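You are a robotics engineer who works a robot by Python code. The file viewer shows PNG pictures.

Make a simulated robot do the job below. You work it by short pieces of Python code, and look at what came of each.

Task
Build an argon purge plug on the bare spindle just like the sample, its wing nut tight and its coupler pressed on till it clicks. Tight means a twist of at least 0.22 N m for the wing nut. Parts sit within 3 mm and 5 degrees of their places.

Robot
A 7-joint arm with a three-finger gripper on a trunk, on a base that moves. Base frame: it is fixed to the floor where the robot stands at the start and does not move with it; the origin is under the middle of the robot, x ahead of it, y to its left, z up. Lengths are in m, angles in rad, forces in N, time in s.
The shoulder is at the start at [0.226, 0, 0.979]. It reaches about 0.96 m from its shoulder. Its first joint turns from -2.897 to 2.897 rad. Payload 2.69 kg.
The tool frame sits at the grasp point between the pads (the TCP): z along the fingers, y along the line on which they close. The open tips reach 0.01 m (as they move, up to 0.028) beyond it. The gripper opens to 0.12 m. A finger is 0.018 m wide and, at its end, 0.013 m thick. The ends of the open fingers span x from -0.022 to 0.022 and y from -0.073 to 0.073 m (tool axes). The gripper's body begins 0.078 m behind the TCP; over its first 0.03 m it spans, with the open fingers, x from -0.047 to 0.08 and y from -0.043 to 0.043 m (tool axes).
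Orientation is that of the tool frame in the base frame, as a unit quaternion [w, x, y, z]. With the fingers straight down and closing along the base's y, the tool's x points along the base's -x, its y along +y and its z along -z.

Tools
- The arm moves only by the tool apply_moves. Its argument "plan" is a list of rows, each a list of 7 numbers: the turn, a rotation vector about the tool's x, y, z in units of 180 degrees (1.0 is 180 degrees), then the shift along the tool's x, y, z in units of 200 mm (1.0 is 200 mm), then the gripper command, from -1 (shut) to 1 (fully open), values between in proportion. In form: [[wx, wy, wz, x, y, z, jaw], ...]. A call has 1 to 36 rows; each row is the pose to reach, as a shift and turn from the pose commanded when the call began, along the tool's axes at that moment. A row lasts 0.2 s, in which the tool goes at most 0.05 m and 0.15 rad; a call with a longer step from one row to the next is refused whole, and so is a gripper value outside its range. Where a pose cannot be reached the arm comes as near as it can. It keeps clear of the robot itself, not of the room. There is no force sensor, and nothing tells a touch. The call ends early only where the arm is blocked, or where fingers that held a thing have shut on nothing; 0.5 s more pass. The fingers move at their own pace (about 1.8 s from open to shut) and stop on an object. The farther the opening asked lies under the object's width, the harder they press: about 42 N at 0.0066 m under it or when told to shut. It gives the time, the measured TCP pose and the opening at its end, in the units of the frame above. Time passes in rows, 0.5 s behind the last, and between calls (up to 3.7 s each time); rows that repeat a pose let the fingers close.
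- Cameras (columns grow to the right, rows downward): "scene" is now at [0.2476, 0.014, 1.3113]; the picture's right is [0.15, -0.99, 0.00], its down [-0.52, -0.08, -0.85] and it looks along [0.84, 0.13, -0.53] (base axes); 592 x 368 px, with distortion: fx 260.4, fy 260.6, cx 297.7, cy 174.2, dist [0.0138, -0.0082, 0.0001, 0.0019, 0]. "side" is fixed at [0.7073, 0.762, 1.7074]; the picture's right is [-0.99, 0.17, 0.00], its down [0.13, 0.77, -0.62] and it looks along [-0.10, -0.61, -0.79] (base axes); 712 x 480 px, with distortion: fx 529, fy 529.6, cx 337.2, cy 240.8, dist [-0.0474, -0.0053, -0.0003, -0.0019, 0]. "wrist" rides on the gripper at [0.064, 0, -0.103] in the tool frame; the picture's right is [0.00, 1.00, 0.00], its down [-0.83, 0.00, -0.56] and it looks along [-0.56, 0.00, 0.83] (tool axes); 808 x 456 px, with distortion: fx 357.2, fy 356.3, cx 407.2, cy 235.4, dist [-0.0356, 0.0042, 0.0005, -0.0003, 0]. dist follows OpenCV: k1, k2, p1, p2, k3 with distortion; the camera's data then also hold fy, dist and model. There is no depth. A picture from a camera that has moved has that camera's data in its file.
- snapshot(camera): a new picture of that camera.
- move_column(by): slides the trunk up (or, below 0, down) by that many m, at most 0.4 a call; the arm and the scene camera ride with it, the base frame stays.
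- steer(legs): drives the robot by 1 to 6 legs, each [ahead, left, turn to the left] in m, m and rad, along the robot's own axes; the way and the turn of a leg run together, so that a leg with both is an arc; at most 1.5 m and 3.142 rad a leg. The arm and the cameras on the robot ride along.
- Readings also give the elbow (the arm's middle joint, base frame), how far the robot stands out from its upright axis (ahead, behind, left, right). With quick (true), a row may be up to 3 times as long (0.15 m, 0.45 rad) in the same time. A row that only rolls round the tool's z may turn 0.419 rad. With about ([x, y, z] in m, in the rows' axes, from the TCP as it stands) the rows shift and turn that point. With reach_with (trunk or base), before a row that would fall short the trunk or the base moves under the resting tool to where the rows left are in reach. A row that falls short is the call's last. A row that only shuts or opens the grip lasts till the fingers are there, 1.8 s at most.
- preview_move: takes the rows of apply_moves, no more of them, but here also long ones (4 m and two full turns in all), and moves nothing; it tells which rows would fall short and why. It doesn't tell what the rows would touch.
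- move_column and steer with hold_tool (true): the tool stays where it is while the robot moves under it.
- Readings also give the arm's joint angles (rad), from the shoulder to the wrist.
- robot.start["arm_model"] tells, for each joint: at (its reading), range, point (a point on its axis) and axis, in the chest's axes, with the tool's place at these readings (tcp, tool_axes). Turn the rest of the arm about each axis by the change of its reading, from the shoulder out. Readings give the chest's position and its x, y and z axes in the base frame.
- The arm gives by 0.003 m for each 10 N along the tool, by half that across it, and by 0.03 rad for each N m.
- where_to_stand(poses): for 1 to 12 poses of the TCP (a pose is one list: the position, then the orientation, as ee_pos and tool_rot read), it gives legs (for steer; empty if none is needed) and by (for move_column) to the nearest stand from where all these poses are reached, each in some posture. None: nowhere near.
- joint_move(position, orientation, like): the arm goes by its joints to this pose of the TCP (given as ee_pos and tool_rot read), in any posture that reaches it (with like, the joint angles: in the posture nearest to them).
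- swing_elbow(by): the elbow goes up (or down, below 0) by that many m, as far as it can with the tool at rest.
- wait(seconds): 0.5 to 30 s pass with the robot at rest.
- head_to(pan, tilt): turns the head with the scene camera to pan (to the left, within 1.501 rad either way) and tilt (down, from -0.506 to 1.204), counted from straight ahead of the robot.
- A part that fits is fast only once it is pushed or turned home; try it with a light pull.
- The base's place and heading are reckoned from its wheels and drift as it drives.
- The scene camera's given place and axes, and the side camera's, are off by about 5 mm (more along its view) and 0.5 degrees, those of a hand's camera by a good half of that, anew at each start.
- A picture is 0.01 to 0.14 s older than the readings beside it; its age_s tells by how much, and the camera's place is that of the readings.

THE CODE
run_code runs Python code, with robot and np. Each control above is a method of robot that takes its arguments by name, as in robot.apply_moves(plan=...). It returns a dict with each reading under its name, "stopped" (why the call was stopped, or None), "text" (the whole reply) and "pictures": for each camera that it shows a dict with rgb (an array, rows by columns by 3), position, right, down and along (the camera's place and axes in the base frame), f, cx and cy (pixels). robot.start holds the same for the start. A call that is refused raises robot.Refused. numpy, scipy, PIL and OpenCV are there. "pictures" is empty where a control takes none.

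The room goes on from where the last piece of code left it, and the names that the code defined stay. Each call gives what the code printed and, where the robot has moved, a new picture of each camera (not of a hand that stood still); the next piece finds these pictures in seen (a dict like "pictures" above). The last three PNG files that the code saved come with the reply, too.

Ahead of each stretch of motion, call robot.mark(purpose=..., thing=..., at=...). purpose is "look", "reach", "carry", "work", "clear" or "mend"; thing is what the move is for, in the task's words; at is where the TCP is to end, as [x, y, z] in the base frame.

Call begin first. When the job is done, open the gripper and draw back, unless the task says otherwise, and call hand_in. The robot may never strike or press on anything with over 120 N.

Request:
begin()

```text
The code runs in /workdir/runs/start0.
clock: 0.0
ee_pos: [0.5049, -0.1498, 1.0006]
tool_rot: [0.0, 0.001, 1.0, -0.001]
grip_width: 0.1198
joint angles: [1.611, 1.808, -0.92, 2.143, -0.981, 1.948, -2.414]
elbow: [0.2387, -0.3452, 1.084]
trunk travel left (down, up): [-0.556, 0.057]
robot x, y, heading: [-0.0015, -0.0017, 0.003]
stands out: [0.555, 0.306, 0.306, 0.42]
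chest position: [0.1255, -0.0002, 0.979]
chest axes: [[1.0, 0.0, 0.0], [0.0, 1.0, 0.0], [0.0, 0.0, 1.0]]
head pan, tilt: [0.152, 0.555]
at 0 s; pictures: scene, wrist, side
```

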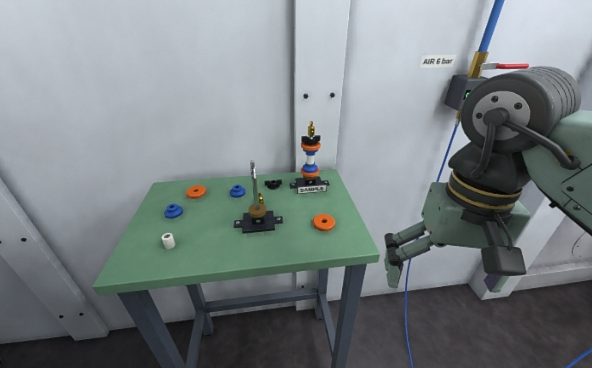

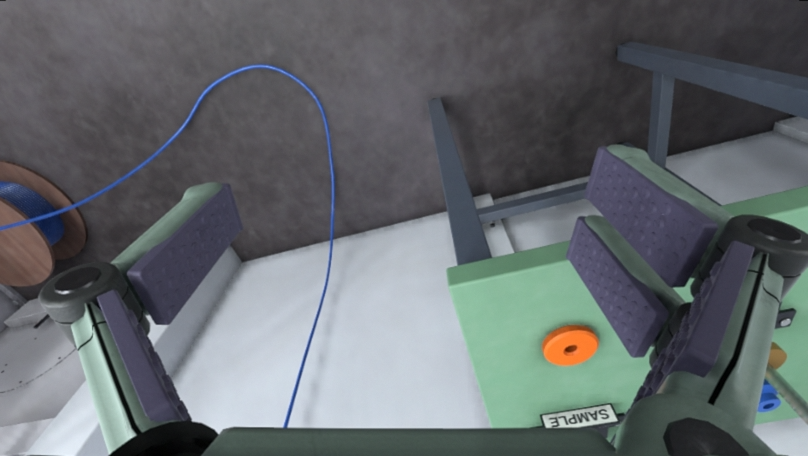

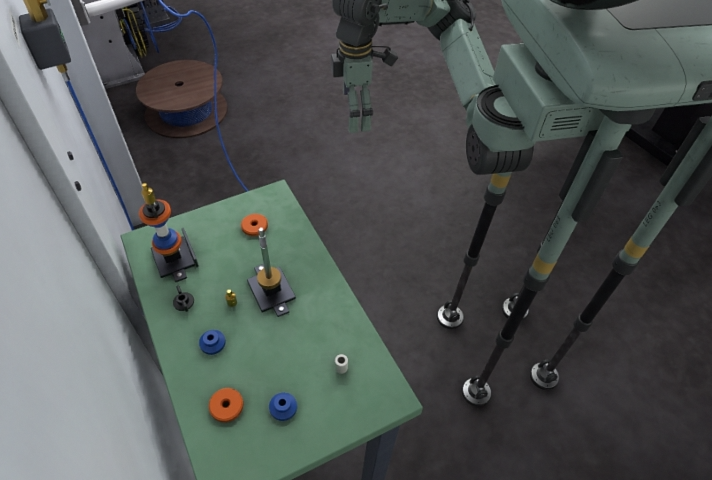

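```python
from PIL import Image
import cv2, json
print(robot.start.keys())
print(robot.start['text'])
print(robot.start['arm_model'])
for k,p in robot.start['pictures'].items():
    print(k,{a:b for a,b in p.items() if a!='rgb'})
def crop(p,box,s,name):
    im=Image.fromarray(p['rgb'] if isinstance(p,dict) else p).crop(box)
    im=im.resize((int(im.width*s),int(im.height*s)),Image.BICUBIC); im.save(name)
P0=robot.start['pictures']
crop(P0['scene'],(140,110,360,270),6,'a.png')
crop(P0['side'],(110,160,370,440),4,'b.png')
```

```text
dict_keys(['stopped', 'text', 'clock', 'ee_pos', 'tool_rot', 'grip_width', 'joint angles', 'elbow', 'trunk travel left (down, up)', 'robot x, y, heading', 'stands out', 'chest position', 'chest axes', 'head pan, tilt', 'pictures', 'arm_model'])
clock: 0.0
ee_pos: [0.5049, -0.1498, 1.0006]
tool_rot: [0.0, 0.001, 1.0, -0.001]
grip_width: 0.1198
joint angles: [1.611, 1.808, -0.92, 2.143, -0.981, 1.948, -2.414]
elbow: [0.2387, -0.3452, 1.084]
trunk travel left (down, up): [-0.556, 0.057]
robot x, y, heading: [-0.0015, -0.0017, 0.003]
stands out: [0.555, 0.306, 0.306, 0.42]
chest position: [0.1255, -0.0002, 0.979]
chest axes: [[1.0, 0.0, 0.0], [0.0, 1.0, 0.0], [0.0, 0.0, 1.0]]
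head pan, tilt: [0.152, 0.555]
{'at': [1.61094, 1.80799, -0.91979, 2.14344, -0.98157, 1.94709, -2.41292], 'range': [[-2.86234, 2.86234], [-1.15192, 2.16421], [-2.56563, 2.56563], [0.03491, 2.56563], [-2.86234, 2.86234], [-2.00713, 2.00713], [-3.00197, 3.00197]], 'point': [[0.1, 0.0, 0.1], [0.1, 0.0, 0.0], [0.0958, -0.1049, 0.0254], [0.1142, -0.3457, 0.1054], [0.2083, -0.3011, 0.166], [0.3782, -0.1495, 0.256], [0.3782, -0.1495, 0.186]], 'axis': [[0.0, 0.0, -1.0], [-0.9992, 0.04, 0.0], [-0.0389, -0.9712, 0.235], [-0.598, 0.2111, 0.7732], [0.6939, 0.6191, 0.3677], [-0.6658, 0.7462, 0.0], [0.0001, 0.0001, -1.0]], 'slides': [False, False, False, False, False, False, False], 'tcp': [0.3782, -0.1495, 0.0206], 'tool_axes': [[-1.0, 0.0001, -0.0001], [0.0001, 1.0, 0.0001], [0.0001, 0.0001, -1.0]]}
scene {'position': array([0.2476, 0.014 , 1.3113]), 'right': array([ 0.1518, -0.9884,  0.    ]), 'down': array([-0.5208, -0.08  , -0.8499]), 'along': array([ 0.8401,  0.129 , -0.5269]), 'f': 260.4, 'cx': 297.7, 'cy': 174.2, 'fy': 260.6, 'dist': array([ 0.0138, -0.0082,  0.0001,  0.0019,  0.    ]), 'model': 'radial', 'age_s': 0.027}
wrist {'position': array([ 0.4397, -0.149 ,  1.1035]), 'right': array([-4.9e-03,  1.0e+00, -4.0e-04]), 'down': array([0.831 , 0.0042, 0.5563]), 'along': array([ 0.5563,  0.0025, -0.831 ]), 'f': 357.2, 'cx': 407.2, 'cy': 235.4, 'fy': 356.3, 'dist': array([-0.0356,  0.0042,  0.0005, -0.0003,  0.    ]), 'model': 'radial', 'age_s': 0.047}
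side {'position': array([0.7073, 0.762 , 1.7074]), 'right': array([-0.9857,  0.1685,  0.    ]), 'down': array([ 0.1324,  0.7746, -0.6185]), 'along': array([-0.1042, -0.6096, -0.7858]), 'f': 529.0, 'cx': 337.2, 'cy': 240.8, 'fy': 529.6, 'dist': array([-0.0474, -0.0053, -0.0003, -0.0019,  0.    ]), 'model': 'radial', 'age_s': 0.033}
at 0 s; pictures: a.png, b.png
```

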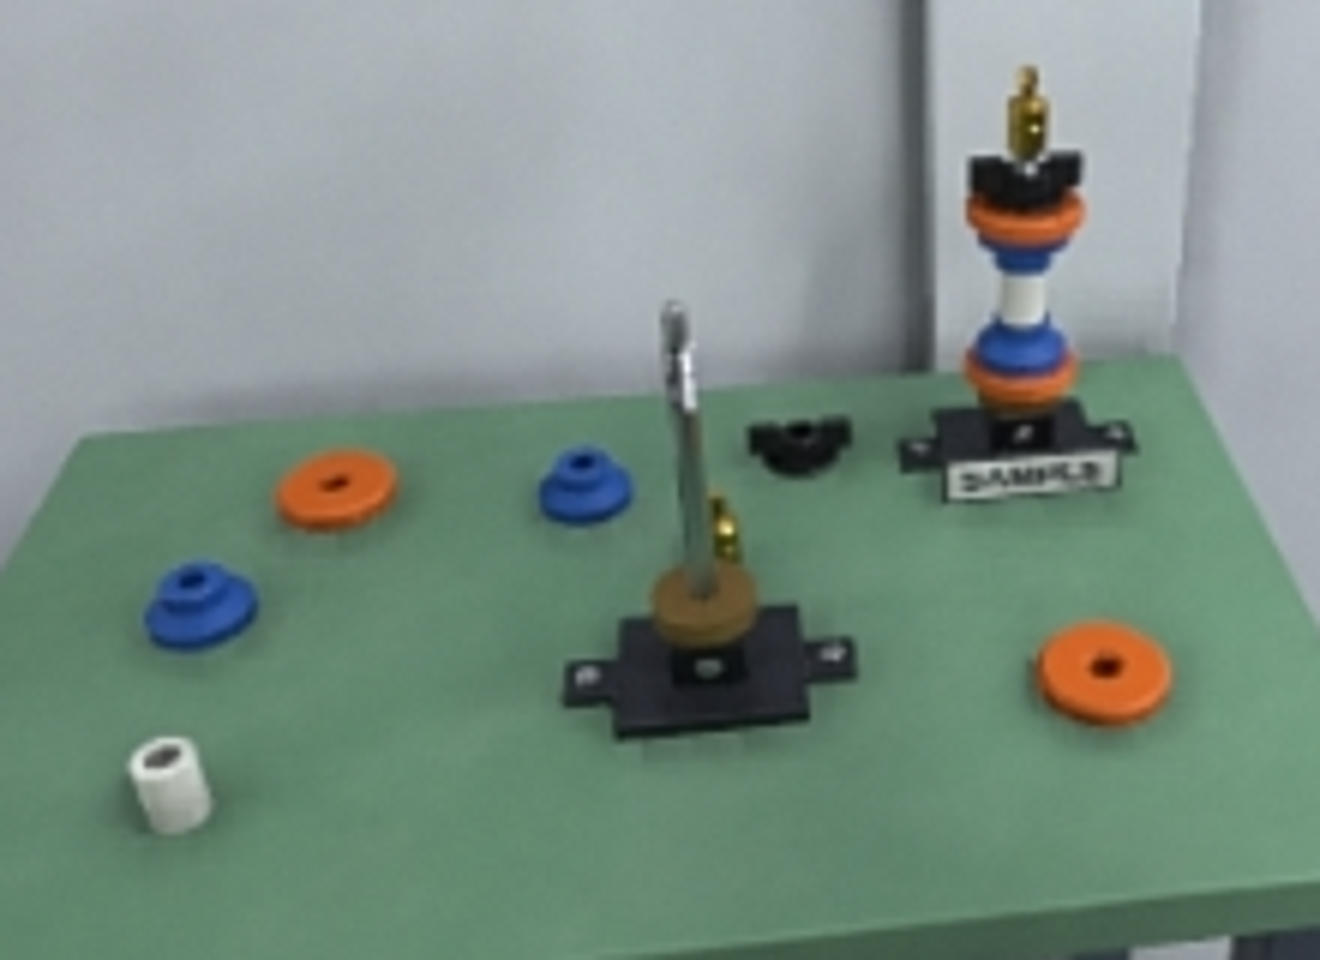

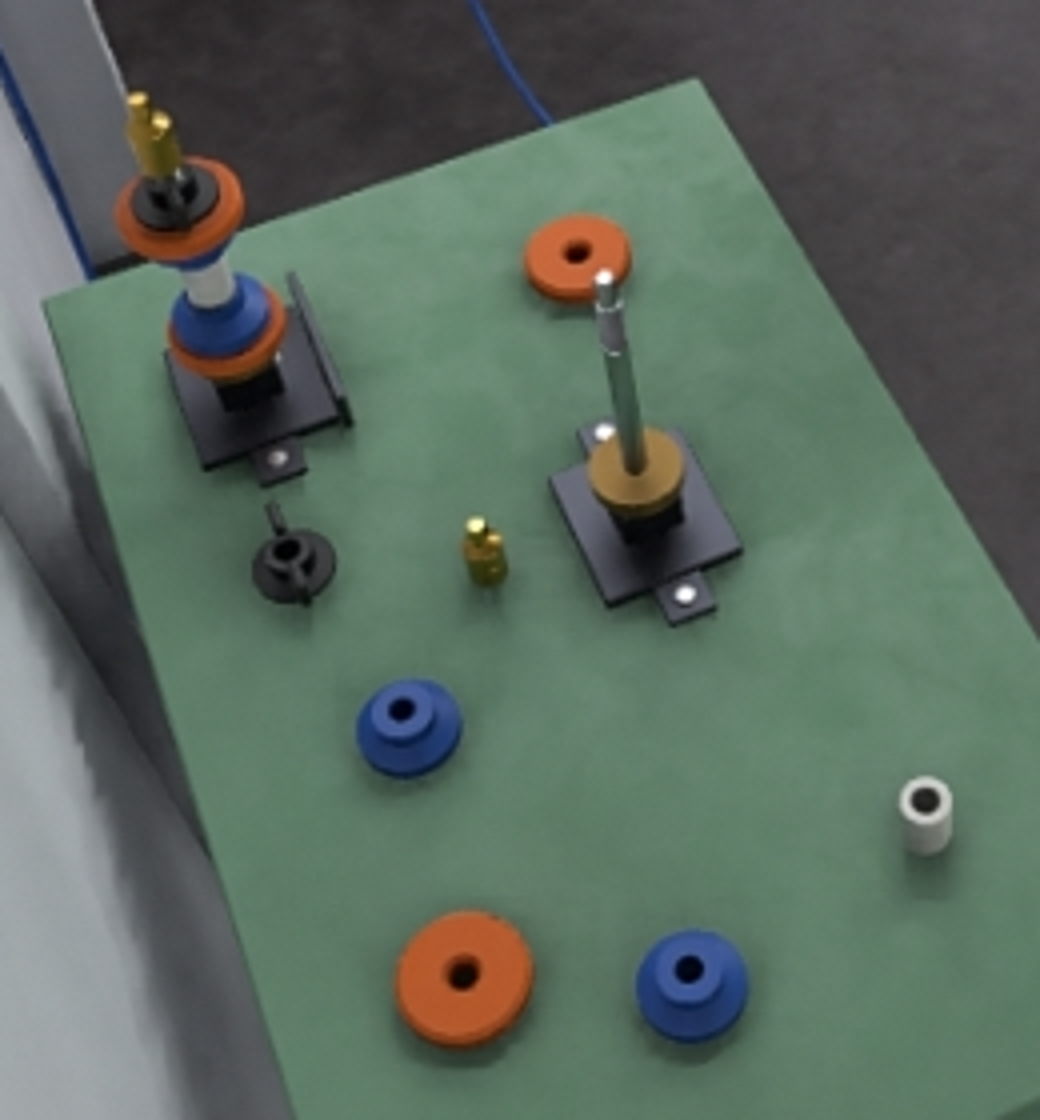

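```python
from scipy.spatial.transform import Rotation as Rot
from scipy.optimize import least_squares
def Kof(p): return np.array([[p['f'],0,p['cx']],[0,p.get('fy',p['f']),p['cy']],[0,0,1.]])
def Rof(p): return np.array([p['right'],p['down'],p['along']]).T
def ray(p,uv):
    n=cv2.undistortPoints(np.array([[uv]],float),Kof(p),np.array(p['dist'],float))[0,0]
    d=Rof(p)@np.array([n[0],n[1],1.]); return np.array(p['position'],float),d/np.linalg.norm(d)
def proj(p,X):
    X=np.atleast_2d(np.array(X,float)); Xc=(X-p['position'])@Rof(p)
    return cv2.projectPoints(Xc,np.zeros(3),np.zeros(3),Kof(p),np.array(p['dist'],float))[0][:,0]
def tri(obs):
    A=np.zeros((3,3));b=np.zeros(3);rs=[ray(p,uv) for p,uv in obs]
    for o,d in rs:
        M=np.eye(3)-np.outer(d,d);A+=M;b+=M@o
    X=np.linalg.solve(A,b)
    return X,[np.linalg.norm(np.cross(X-o,d)) for o,d in rs]
def onz(p,uv,z):
    o,d=ray(p,uv);return o+d*(z-o[2])/d[2]
np.set_printoptions(precision=4,suppress=True,linewidth=150)
sc=lambda x,y:(140+(x+.5)/6-.5,110+(y+.5)/6-.5)
sd=lambda x,y:(110+(x+.5)/4-.5,160+(y+.5)/4-.5)
pts={'orR':((1106,665),(577,252)),'orL':((336,483),(462,972)),'blueFar':((582,461),(402,709)),'blueNear':((192,578),(689,968)),'white':((162,755),(926,799)),
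'nut':((801,429),(287,548)),'coupler':((717,497),(477,525)),'spTop':((673,305),(604,277)),'sampTop':((1027,70),(138,99)),'scrL':((587,677),(685,594)),'scrR':((833,653),(604,432)),'sampScrL':((918,447),(278,458)),
'cornerFarR':((1179,355),(44,301))}
for k,(a,b) in pts.items():
    print(k,*tri([(P0['scene'],sc(*a)),(P0['side'],sd(*b))]))
print(tri([(P0['scene'],(379,253)),(P0['side'],sd(697,78))]))
print(tri([(P0['scene'],(94,286)),(P0['side'],(422,407))]))
crop(P0['scene'],(280,112,340,202),12,'a.png')
crop(P0['side'],(125,175,215,320),8,'b.png')
```

```text
orR [0.7592 0.0245 0.8569] [np.float64(0.00020323730150520778), np.float64(0.00020323730150521483)]
orL [0.8323 0.411  0.8617] [np.float64(0.0024507242032330394), np.float64(0.002450724203233033)]
blueFar [0.8526 0.2901 0.8728] [np.float64(0.0012007151345188667), np.float64(0.0012007151345191777)]
blueNear [0.7393 0.429  0.873 ] [np.float64(0.002438490776911346), np.float64(0.002438490776911302)]
white [0.6319 0.3746 0.8791] [np.float64(0.0025970616338030616), np.float64(0.0025970616338028166)]
nut [0.9055 0.1922 0.8666] [np.float64(0.00048760758420288836), np.float64(0.0004876075842029369)]
coupler [0.8138 0.2088 0.8874] [np.float64(0.0011279805255696588), np.float64(0.0011279805255695412)]
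spTop [0.7378 0.1925 1.0313] [np.float64(0.0010693859630037336), np.float64(0.0010693859630038097)]
sampTop [0.9264 0.0822 1.059 ] [np.float64(2.0749270495734858e-05), np.float64(2.0749270495793967e-05)]
scrL [0.7232 0.2421 0.8546] [np.float64(0.0022636475722275845), np.float64(0.0022636475722275324)]
scrR [0.7538 0.142  0.8539] [np.float64(0.0012326951665774589), np.float64(0.0012326951665775528)]
sampScrL [0.9128 0.132  0.8566] [np.float64(0.0003987191447182925), np.float64(0.0003987191447183345)]
cornerFarR [1.0395 0.0015 0.8482] [np.float64(0.001563211065014649), np.float64(0.0015632110650146875)]
(array([ 0.6831, -0.1063,  0.8437]), [np.float64(0.0006453312425598022), np.float64(0.0006453312425596643)])
(array([0.5105, 0.4666, 0.8453]), [np.float64(0.002303943000798797), np.float64(0.0023039430007989743)])
at 0 s; pictures: a.png, b.png
```

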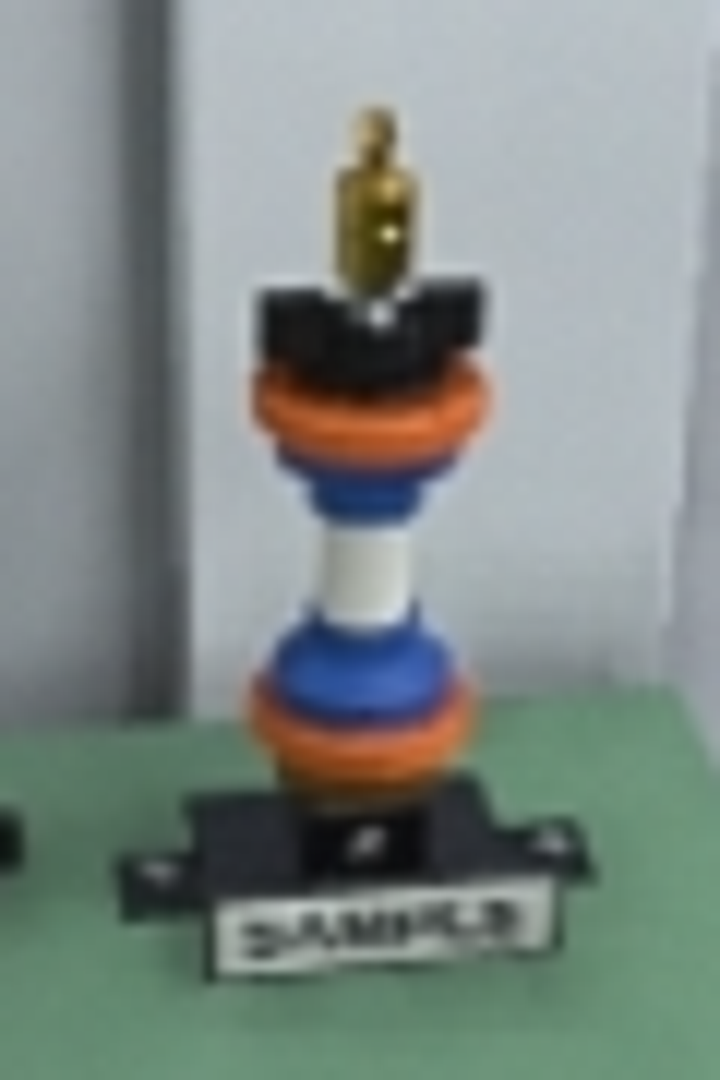

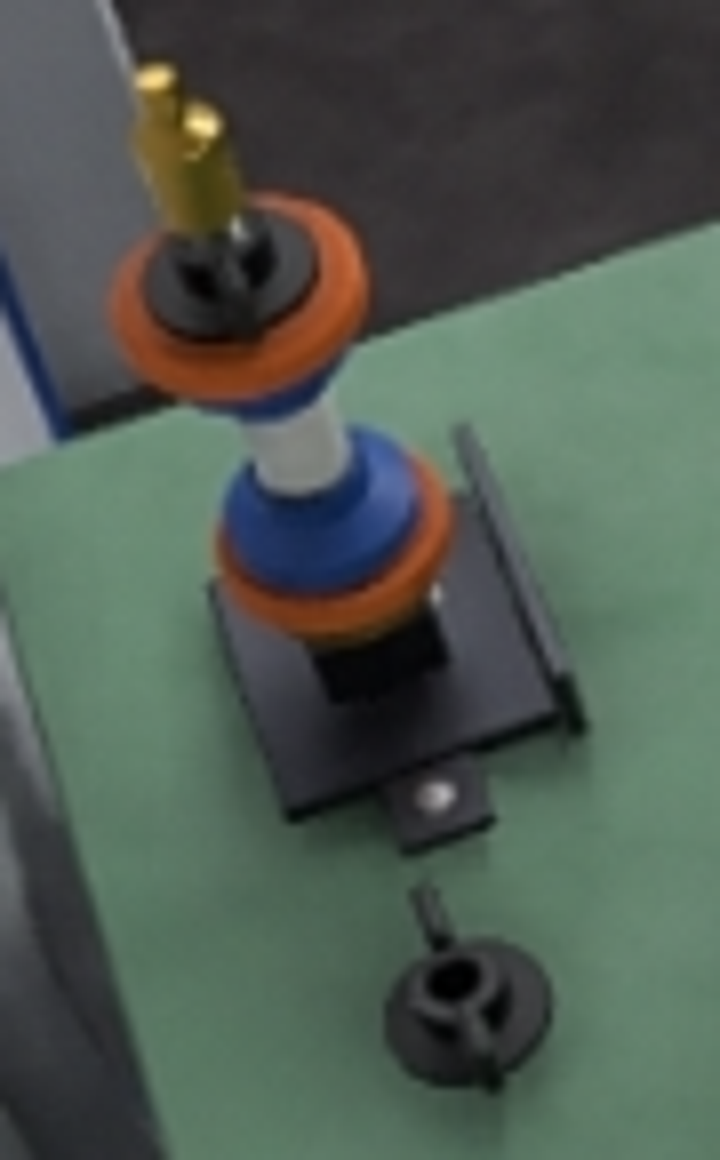

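```python
AM=robot.start['arm_model']
q0=np.array(AM['at']);QR=np.array(AM['range']);JP=np.array(AM['point']);JA=np.array(AM['axis']);JA/=np.linalg.norm(JA,axis=1)[:,None]
T0p=np.array(AM['tcp']);T0R=np.array(AM['tool_axes']).T
def rv(v): return cv2.Rodrigues(np.array(v,float))[0]
def lg(R): return Rot.from_matrix(R).as_rotvec()
def fk(q,full=False):
    R=np.eye(3);t=np.zeros(3);ps=[];ax=[]
    for i in range(7):
        ps.append(R@JP[i]+t);ax.append(R@JA[i])
        Ri=rv(JA[i]*(q[i]-q0[i]));t=R@(JP[i]-Ri@JP[i])+t;R=R@Ri
    if full: return R@T0p+t,R@T0R,np.array(ps),np.array(ax)
    return R@T0p+t,R@T0R
print(fk(np.zeros(7),True))
S=robot.snapshot(camera='side');print(S['text'])
crop(P0['side'],(310,0,430,140),7,'a.png')
crop(P0['scene'],(370,50,592,310),4,'b.png')
crop(P0['wrist'],(0,100,808,456),2,'c.png')
```

```text
(array([ 0.1   , -0.0001, -0.9554]), array([[-1.    , -0.0003,  0.0001],
       [-0.0003,  1.    , -0.0002],
       [-0.0001, -0.0002, -1.    ]]), array([[ 0.1   ,  0.    ,  0.1   ],
       [ 0.1   ,  0.    ,  0.    ],
       [ 0.1   , -0.    , -0.108 ],
       [ 0.1353, -0.    , -0.36  ],
       [ 0.1   , -0.    , -0.4752],
       [ 0.1   , -0.0001, -0.72  ],
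       [ 0.1   , -0.0001, -0.79  ]]), array([[ 0.    ,  0.    , -1.    ],
       [ 0.0001, -1.    ,  0.    ],
       [ 0.    , -0.    , -1.    ],
       [ 0.0002, -1.    ,  0.0001],
       [ 0.    , -0.0001, -1.    ],
       [ 0.0003, -1.    ,  0.0001],
       [ 0.0001, -0.0002, -1.    ]]))
taken
at 0 s; pictures: a.png, b.png, c.png
```

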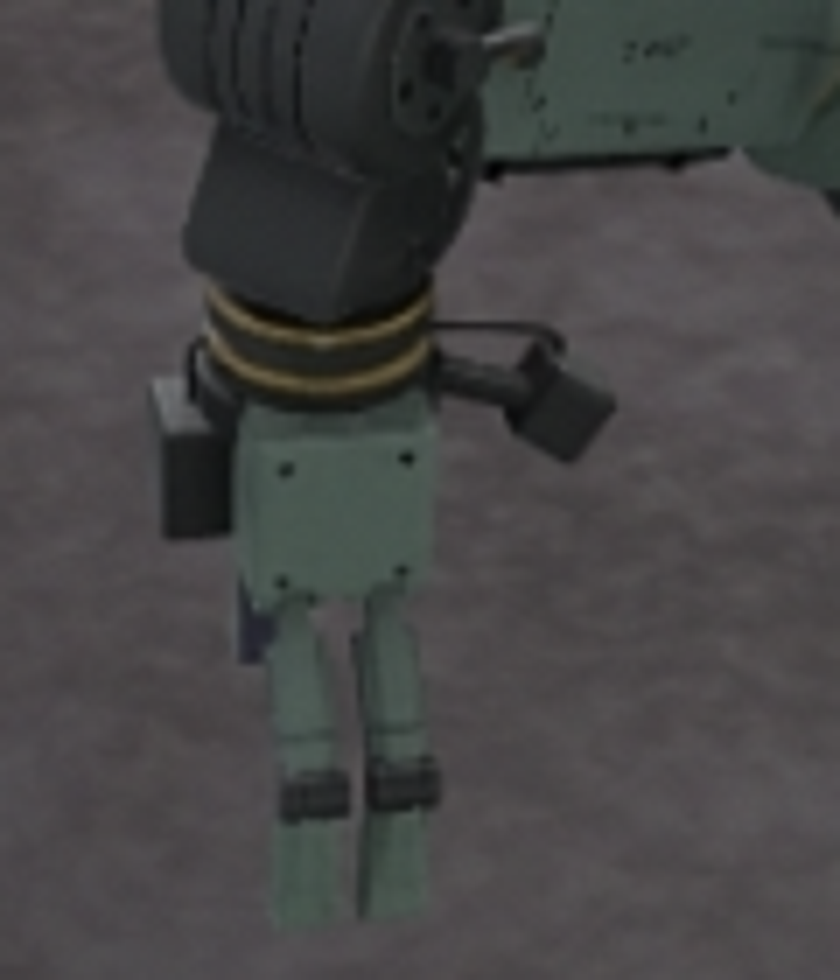

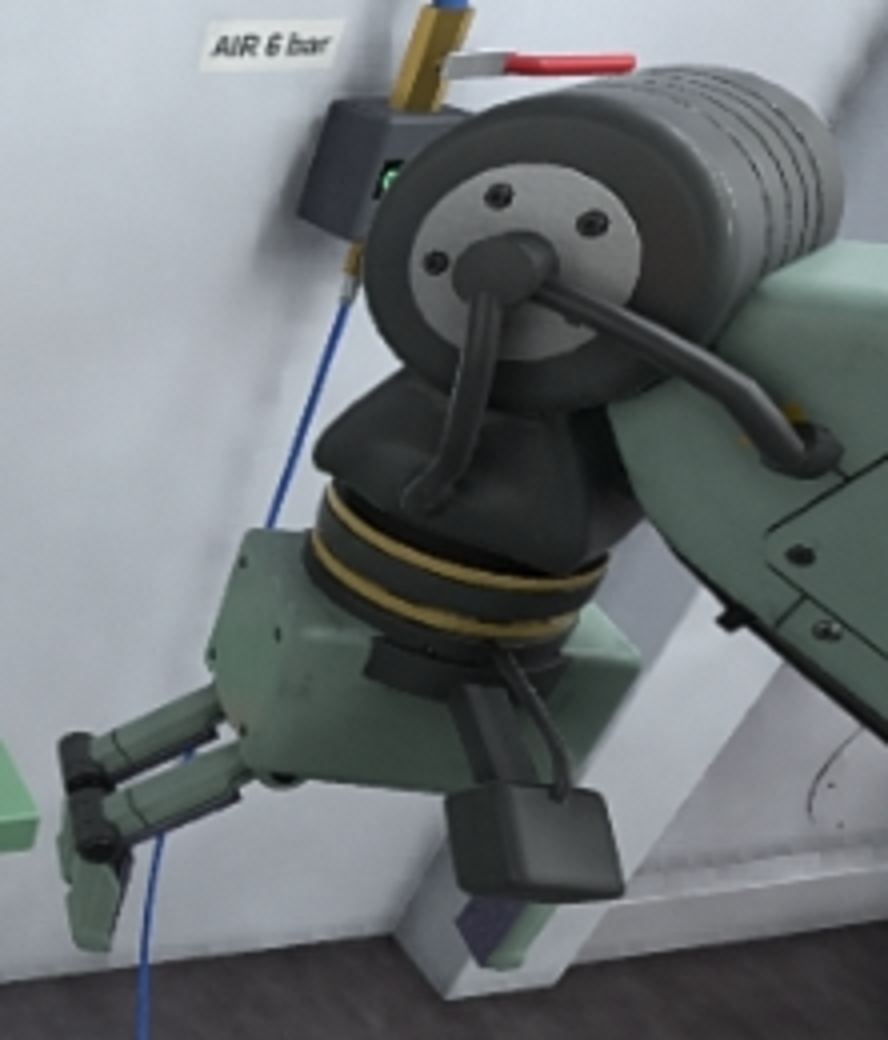

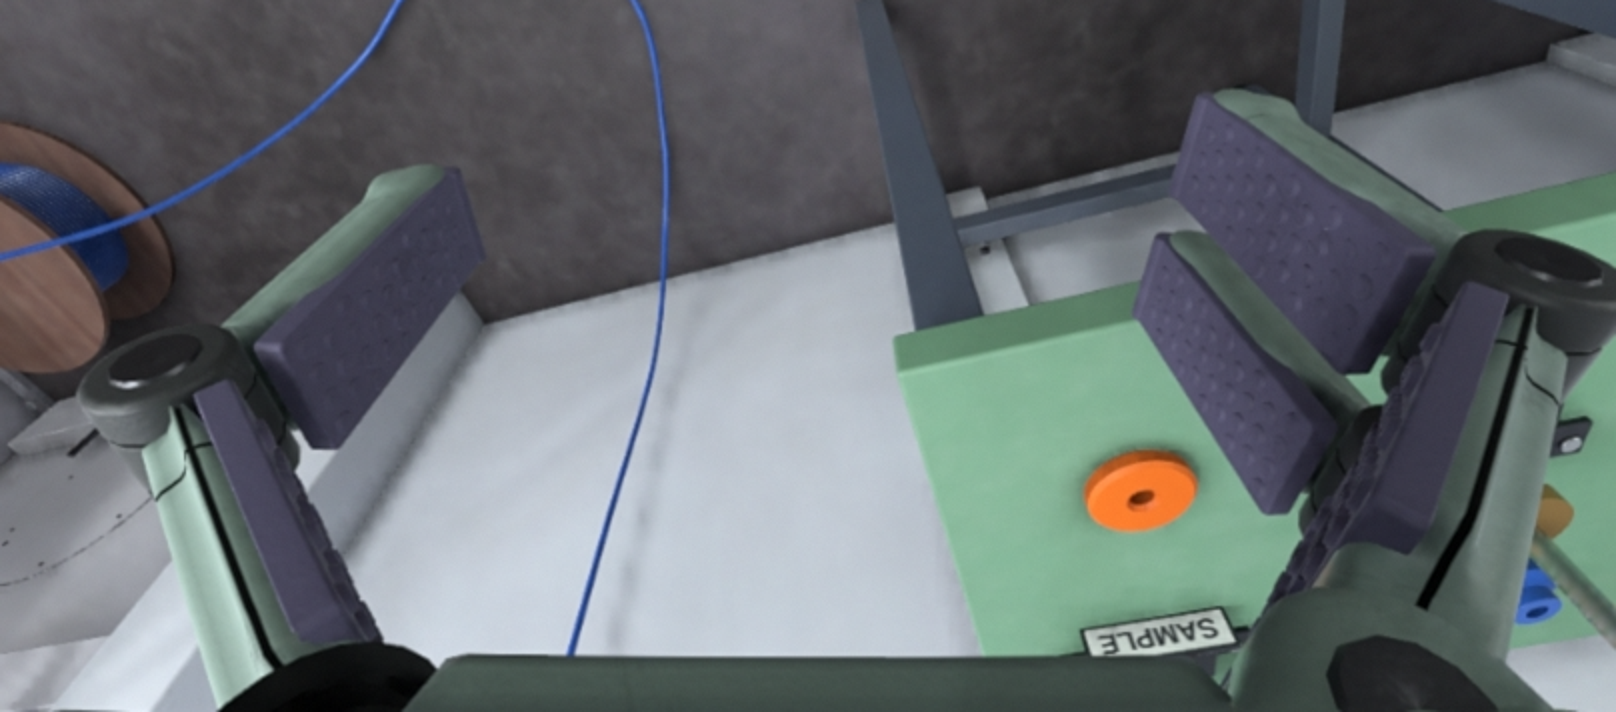

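```python
def Rz(a): return rv([0,0,a])
def Ry(a): return rv([0,a,0])
def Rx(a): return rv([a,0,0])
RD=np.diag([-1.,1,-1])
def ik_all(p,R,n=72):
    # p in the frame of the shoulder (chest axes); returns all solutions over the elbow circle
    W=p-R[:,2]*0.2354; d=np.linalg.norm(W); L=np.hypot(.36,.0353); off=np.arctan2(.0353,.36)
    if d>2*L-1e-4: return np.zeros((0,7))
    q4=2*np.arccos(d/2/L)+2*off
    e0=np.array([.0353,0,-.36]); w0=e0+Ry(-q4)@np.array([-.0353,0,-.36])
    a=w0/np.linalg.norm(w0);b=W/d;c=np.cross(a,b);R0=rv(c/np.linalg.norm(c)*np.arccos(np.clip(a@b,-1,1)))
    out=[]
    for s in np.linspace(0,2*np.pi,n,endpoint=False):
        Rs=rv(b*s)@R0
        Rw=(Rs@Ry(-q4)).T@R@RD.T
        def zyz(M):
            be=np.arccos(np.clip(M[2,2],-1,1));al=np.arctan2(M[1,2],M[0,2]);ga=np.arctan2(M[2,1],-M[2,0])
            w=lambda x:(x+np.pi)%(2*np.pi)-np.pi
            return [(-al,-be,-ga),(w(-al+np.pi),be,w(-ga+np.pi))]
        for A in zyz(Rs):
            for B in zyz(Rw): out.append([*A,q4,*B])
    return np.array(out)
def marg(Q,k=7): return np.minimum(Q-QR[:,0],QR[:,1]-Q)[:,:k].min(1)
Q=ik_all(T0p-np.array([.1,0,0]),T0R,360);print(Q[np.argmin(np.abs(Q-q0).sum(1))],q0)
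print('top-down, shoulder z=1.03')
for z in (0.87,0.96,1.03,1.06,1.09,1.12):
    row=[]
    for d in (0.3,0.35,0.4,0.45,0.5,0.55,0.6,0.65,0.68):
        Q=ik_all(np.array([d,0,z-1.03]),RD)
        row.append(marg(Q,6).max() if len(Q) else -9)
    print(z,np.round(row,2))
print('horizontal: azimuth of fingers relative to the radial direction')
for d in (0.4,0.45,0.5,0.55):
  for z in (0.96,1.07):
    row=[]
    for az in (-90,-60,-30,0,30,45,60,75,90):
        R=Rz(np.radians(az))@Ry(-np.pi/2)@RD
        Q=ik_all(np.array([d,0,z-1.03]),R)
        row.append(marg(Q,6).max() if len(Q) else -9)
    print(d,z,np.round(row,2))
```

```text
[ 1.6149  1.8132 -0.9223  2.1436 -0.9795  1.9418 -2.4167] [ 1.6109  1.808  -0.9198  2.1434 -0.9816  1.9471 -2.4129]
top-down, shoulder z=1.03
0.87 [0.11 0.26 0.42 0.42 0.41 0.4  0.39 0.4  0.41]
0.96 [0.22 0.31 0.31 0.3  0.29 0.28 0.27 0.29 0.28]
1.03 [0.22 0.22 0.21 0.2  0.19 0.18 0.19 0.18 0.18]
1.06 [ 0.18  0.17  0.17  0.16  0.15  0.14  0.15  0.14 -9.  ]
1.09 [ 0.13  0.13  0.12  0.11  0.1   0.1   0.11  0.09 -9.  ]
1.12 [ 0.09  0.08  0.08  0.07  0.06  0.06  0.06 -9.   -9.  ]
horizontal: azimuth of fingers relative to the radial direction
0.4 0.96 [ 0.64  0.25 -0.1  -0.27 -0.1   0.07  0.25  0.45  0.64]
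0.4 1.07 [ 0.63  0.24 -0.12 -0.3  -0.12  0.05  0.24  0.43  0.63]
0.45 0.96 [ 0.8   0.39  0.03 -0.14  0.03  0.2   0.39  0.59  0.8 ]
0.45 1.07 [ 0.79  0.37  0.01 -0.16  0.01  0.18  0.37  0.58  0.79]
0.5 0.96 [0.78 0.53 0.16 0.   0.16 0.33 0.53 0.75 0.78]
0.5 1.07 [ 0.76  0.52  0.15 -0.01  0.15  0.32  0.52  0.74  0.76]
0.55 0.96 [0.72 0.69 0.31 0.15 0.31 0.48 0.69 0.93 0.72]
0.55 1.07 [0.7  0.68 0.3  0.14 0.3  0.47 0.68 0.92 0.7 ]
at 0 s; pictures: none, as the robot has not moved
```

```python
def avg(cam,n=6):
    ps=[robot.snapshot(camera=cam)['pictures'][cam] for _ in range(n)]
    p=dict(ps[-1]);p['rgb']=np.mean([q['rgb'].astype(float) for q in ps],0).round().astype(np.uint8);return p
A0={c:avg(c) for c in ('side','scene','wrist')}
crop(A0['side'],(190,320,360,430),8,'a.png')
crop(A0['side'],(165,205,305,325),9,'b.png')
crop(A0['wrist'],(530,310,620,380),10,'c.png')
r=robot.snapshot(camera='side');print(r.keys())
```

```text
dict_keys(['stopped', 'text', 'taken', 'pictures'])
at 0 s; pictures: a.png, b.png, c.png
```

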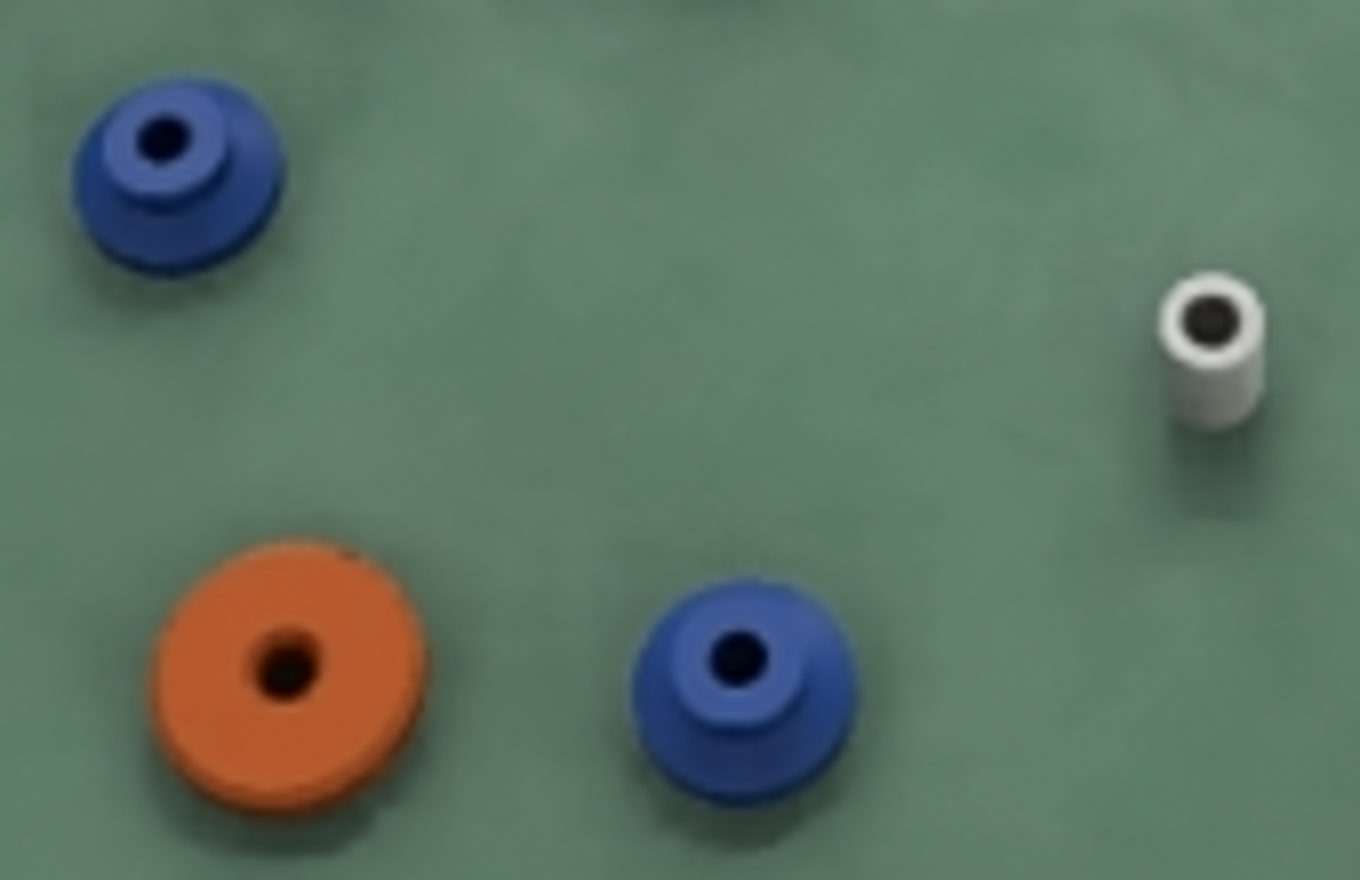

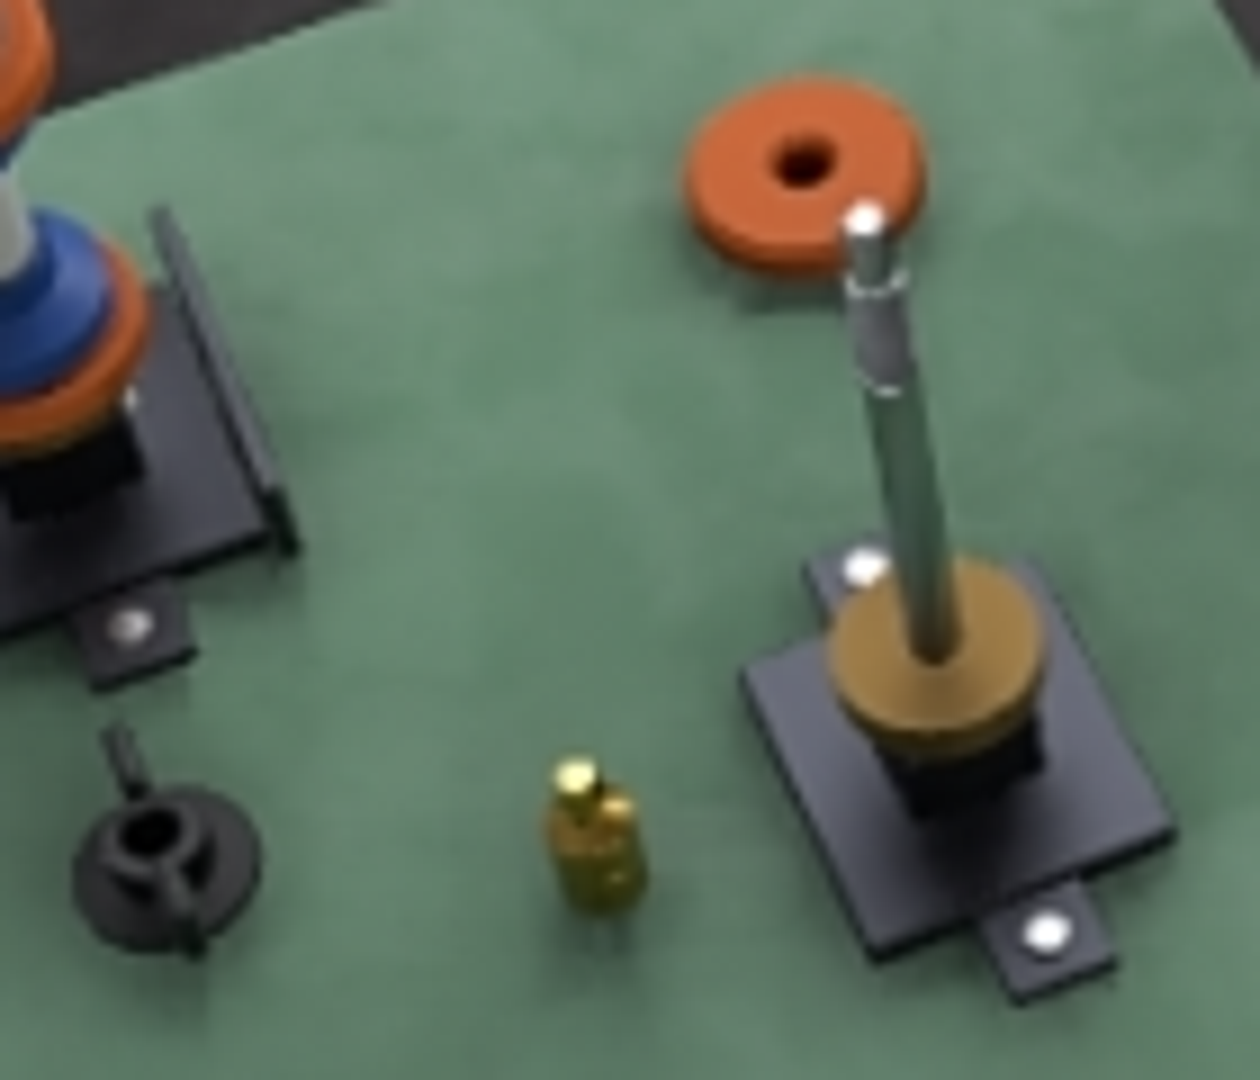

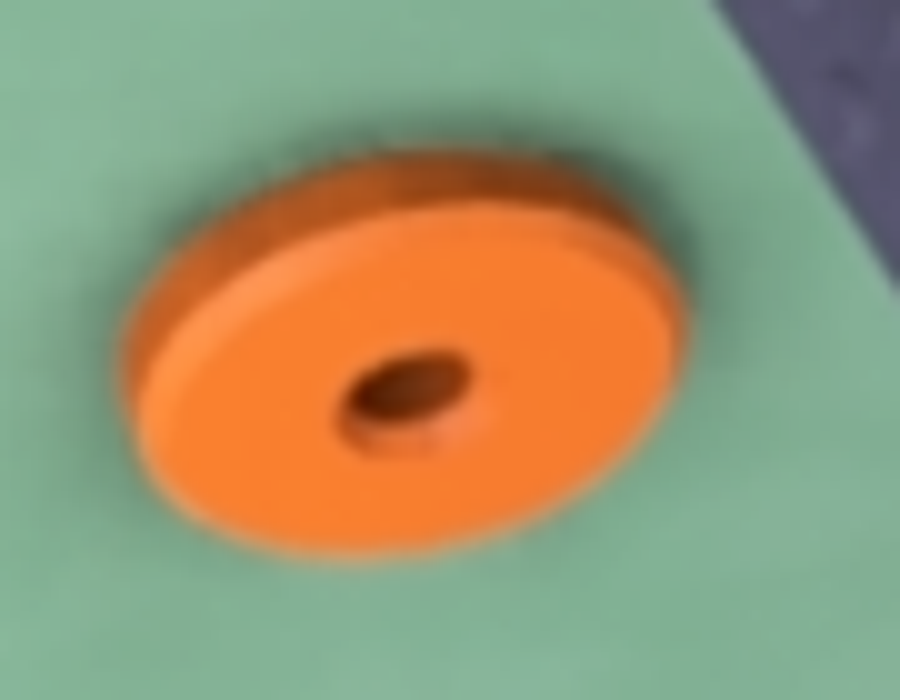

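```python
robot.mark(purpose='reach',thing='first orange seal of the purge plug',at=[0.759,0.025,0.875])
r1=robot.steer(legs=[[0.055,0.11,0.0]]);print(r1['text'])
r2=robot.move_column(by=0.055);print(r2['text'])
```

```text
clock: 1.8
ee_pos: [0.5603, -0.0385, 1.0002]
tool_rot: [0.0, 0.001, 1.0, -0.001]
grip_width: 0.1198
joint angles: [1.611, 1.808, -0.92, 2.143, -0.981, 1.948, -2.414]
elbow: [0.2964, -0.2335, 1.0829]
trunk travel left (down, up): [-0.556, 0.057]
robot x, y, heading: [0.0563, 0.1095, 0.003]
stands out: [0.556, 0.306, 0.306, 0.42]
chest position: [0.1823, 0.1115, 0.9794]
chest axes: [[1.0, -0.0005, -0.0001], [0.0005, 1.0, -0.0001], [0.0001, 0.0001, 1.0]]
head pan, tilt: [0.152, 0.555]
clock: 3.0
ee_pos: [0.5608, -0.0381, 1.0547]
tool_rot: [0.0, 0.001, 1.0, -0.001]
grip_width: 0.1198
joint angles: [1.611, 1.803, -0.922, 2.149, -0.986, 1.946, -2.412]
elbow: [0.2962, -0.2322, 1.1397]
trunk travel left (down, up): [-0.611, 0.002]
robot x, y, heading: [0.0565, 0.1099, 0.003]
stands out: [0.555, 0.306, 0.306, 0.42]
chest position: [0.1821, 0.1114, 1.0372]
chest axes: [[1.0, -0.0005, -0.0001], [0.0005, 1.0, 0.0], [0.0001, 0.0, 1.0]]
head pan, tilt: [0.152, 0.555]
at 3 s; pictures: scene, wrist, side
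```

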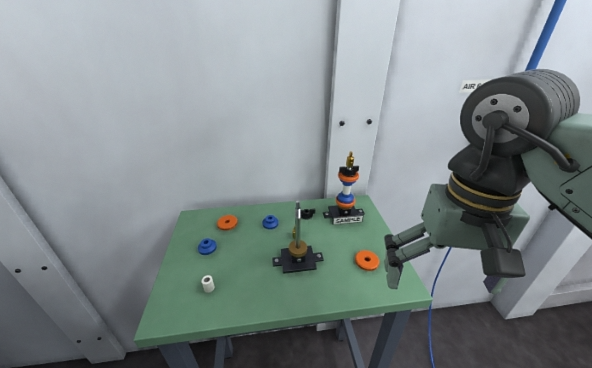

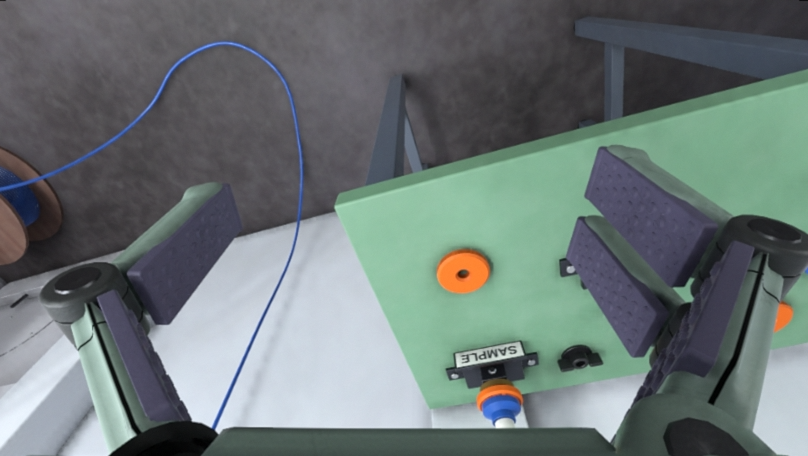

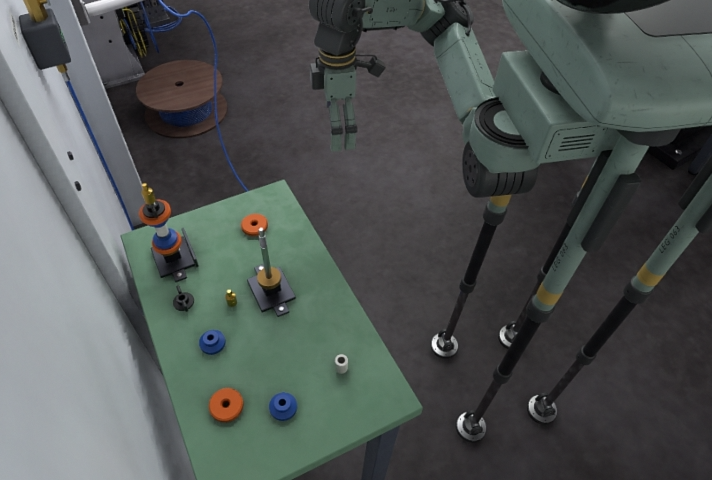

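```python
def qR(q): return Rot.from_quat([q[1],q[2],q[3],q[0]]).as_matrix()
def Rq(R): x,y,z,w=Rot.from_matrix(R).as_quat();return [w,x,y,z]
def fkw(r):
    p,R=fk(np.array(r['joint angles']));C=np.array(r['chest axes']).T
    return np.array(r['chest position'])+C@p,C@R
V=[]
def view(r,tag,n=4,cams=('wrist','scene','side')):
    v={'tag':tag,'r':{k:x for k,x in r.items() if k!='pictures'},'cp':ST['p'].copy(),'cR':ST['R'].copy()}
    for c in cams: v[c]=avg(c,n)
    V.append(v);print('view',len(V)-1,tag);return v
ST={'p':np.array([0.5605,-0.038,1.055]),'R':RD.copy(),'w':0.12}
V.append({'tag':'start','r':robot.start,'cp':np.array([0.504,-0.1497,1.0]),'cR':RD.copy(),**A0})
v=view(r2,'stand')
for v in V:
    r=v['r'];w=v['wrist'];p,R=fkw(r)
    print('ee',r['ee_pos'],'fk',p,lg(R@RD.T))
    print(' cam',w['position'],w['right'],w['down'],w['along'],' rel',RD.T@(w['position']-r['ee_pos']))
    print(' scene',v['scene']['position'],v['scene']['along'])
print(seen['wrist']['position'])
print(robot.preview_move(plan=[[0,0,0,-1,0.3,0.8,1]]))
crop(V[1]['wrist'],(420,230,620,440),5,'a.png')
```

```text
view 1 stand
ee [0.5049, -0.1498, 1.0006] fk [ 0.5035 -0.1498  0.9996] [0.0002 0.001  0.0007]
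 cam [ 0.4397 -0.149   1.1035] [-0.0049  1.     -0.0004] [0.831  0.0042 0.5563] [ 0.5563  0.0025 -0.831 ]  rel [ 0.0652  0.0008 -0.1029]
 scene [0.2476 0.014  1.3113] [ 0.8401  0.129  -0.5269]
ee [0.5608, -0.0381, 1.0547] fk [ 0.5601 -0.0382  1.0555] [-0.0005 -0.0004  0.0006]
 cam [ 0.4963 -0.0381  1.1579] [-0.004   1.      0.0003] [0.8325 0.0032 0.554 ] [ 0.554   0.0024 -0.8325]  rel [ 0.0645  0.     -0.1032]
 scene [0.3042 0.1258 1.3678] [ 0.84    0.1286 -0.5271]
[ 0.4963 -0.0381  1.1579]
{'stopped': None, 'text': 'every row is in reach', 'every row is in reach': '', 'pictures': {}}
at 3 s; pictures: scene, wrist, side, a.png
```

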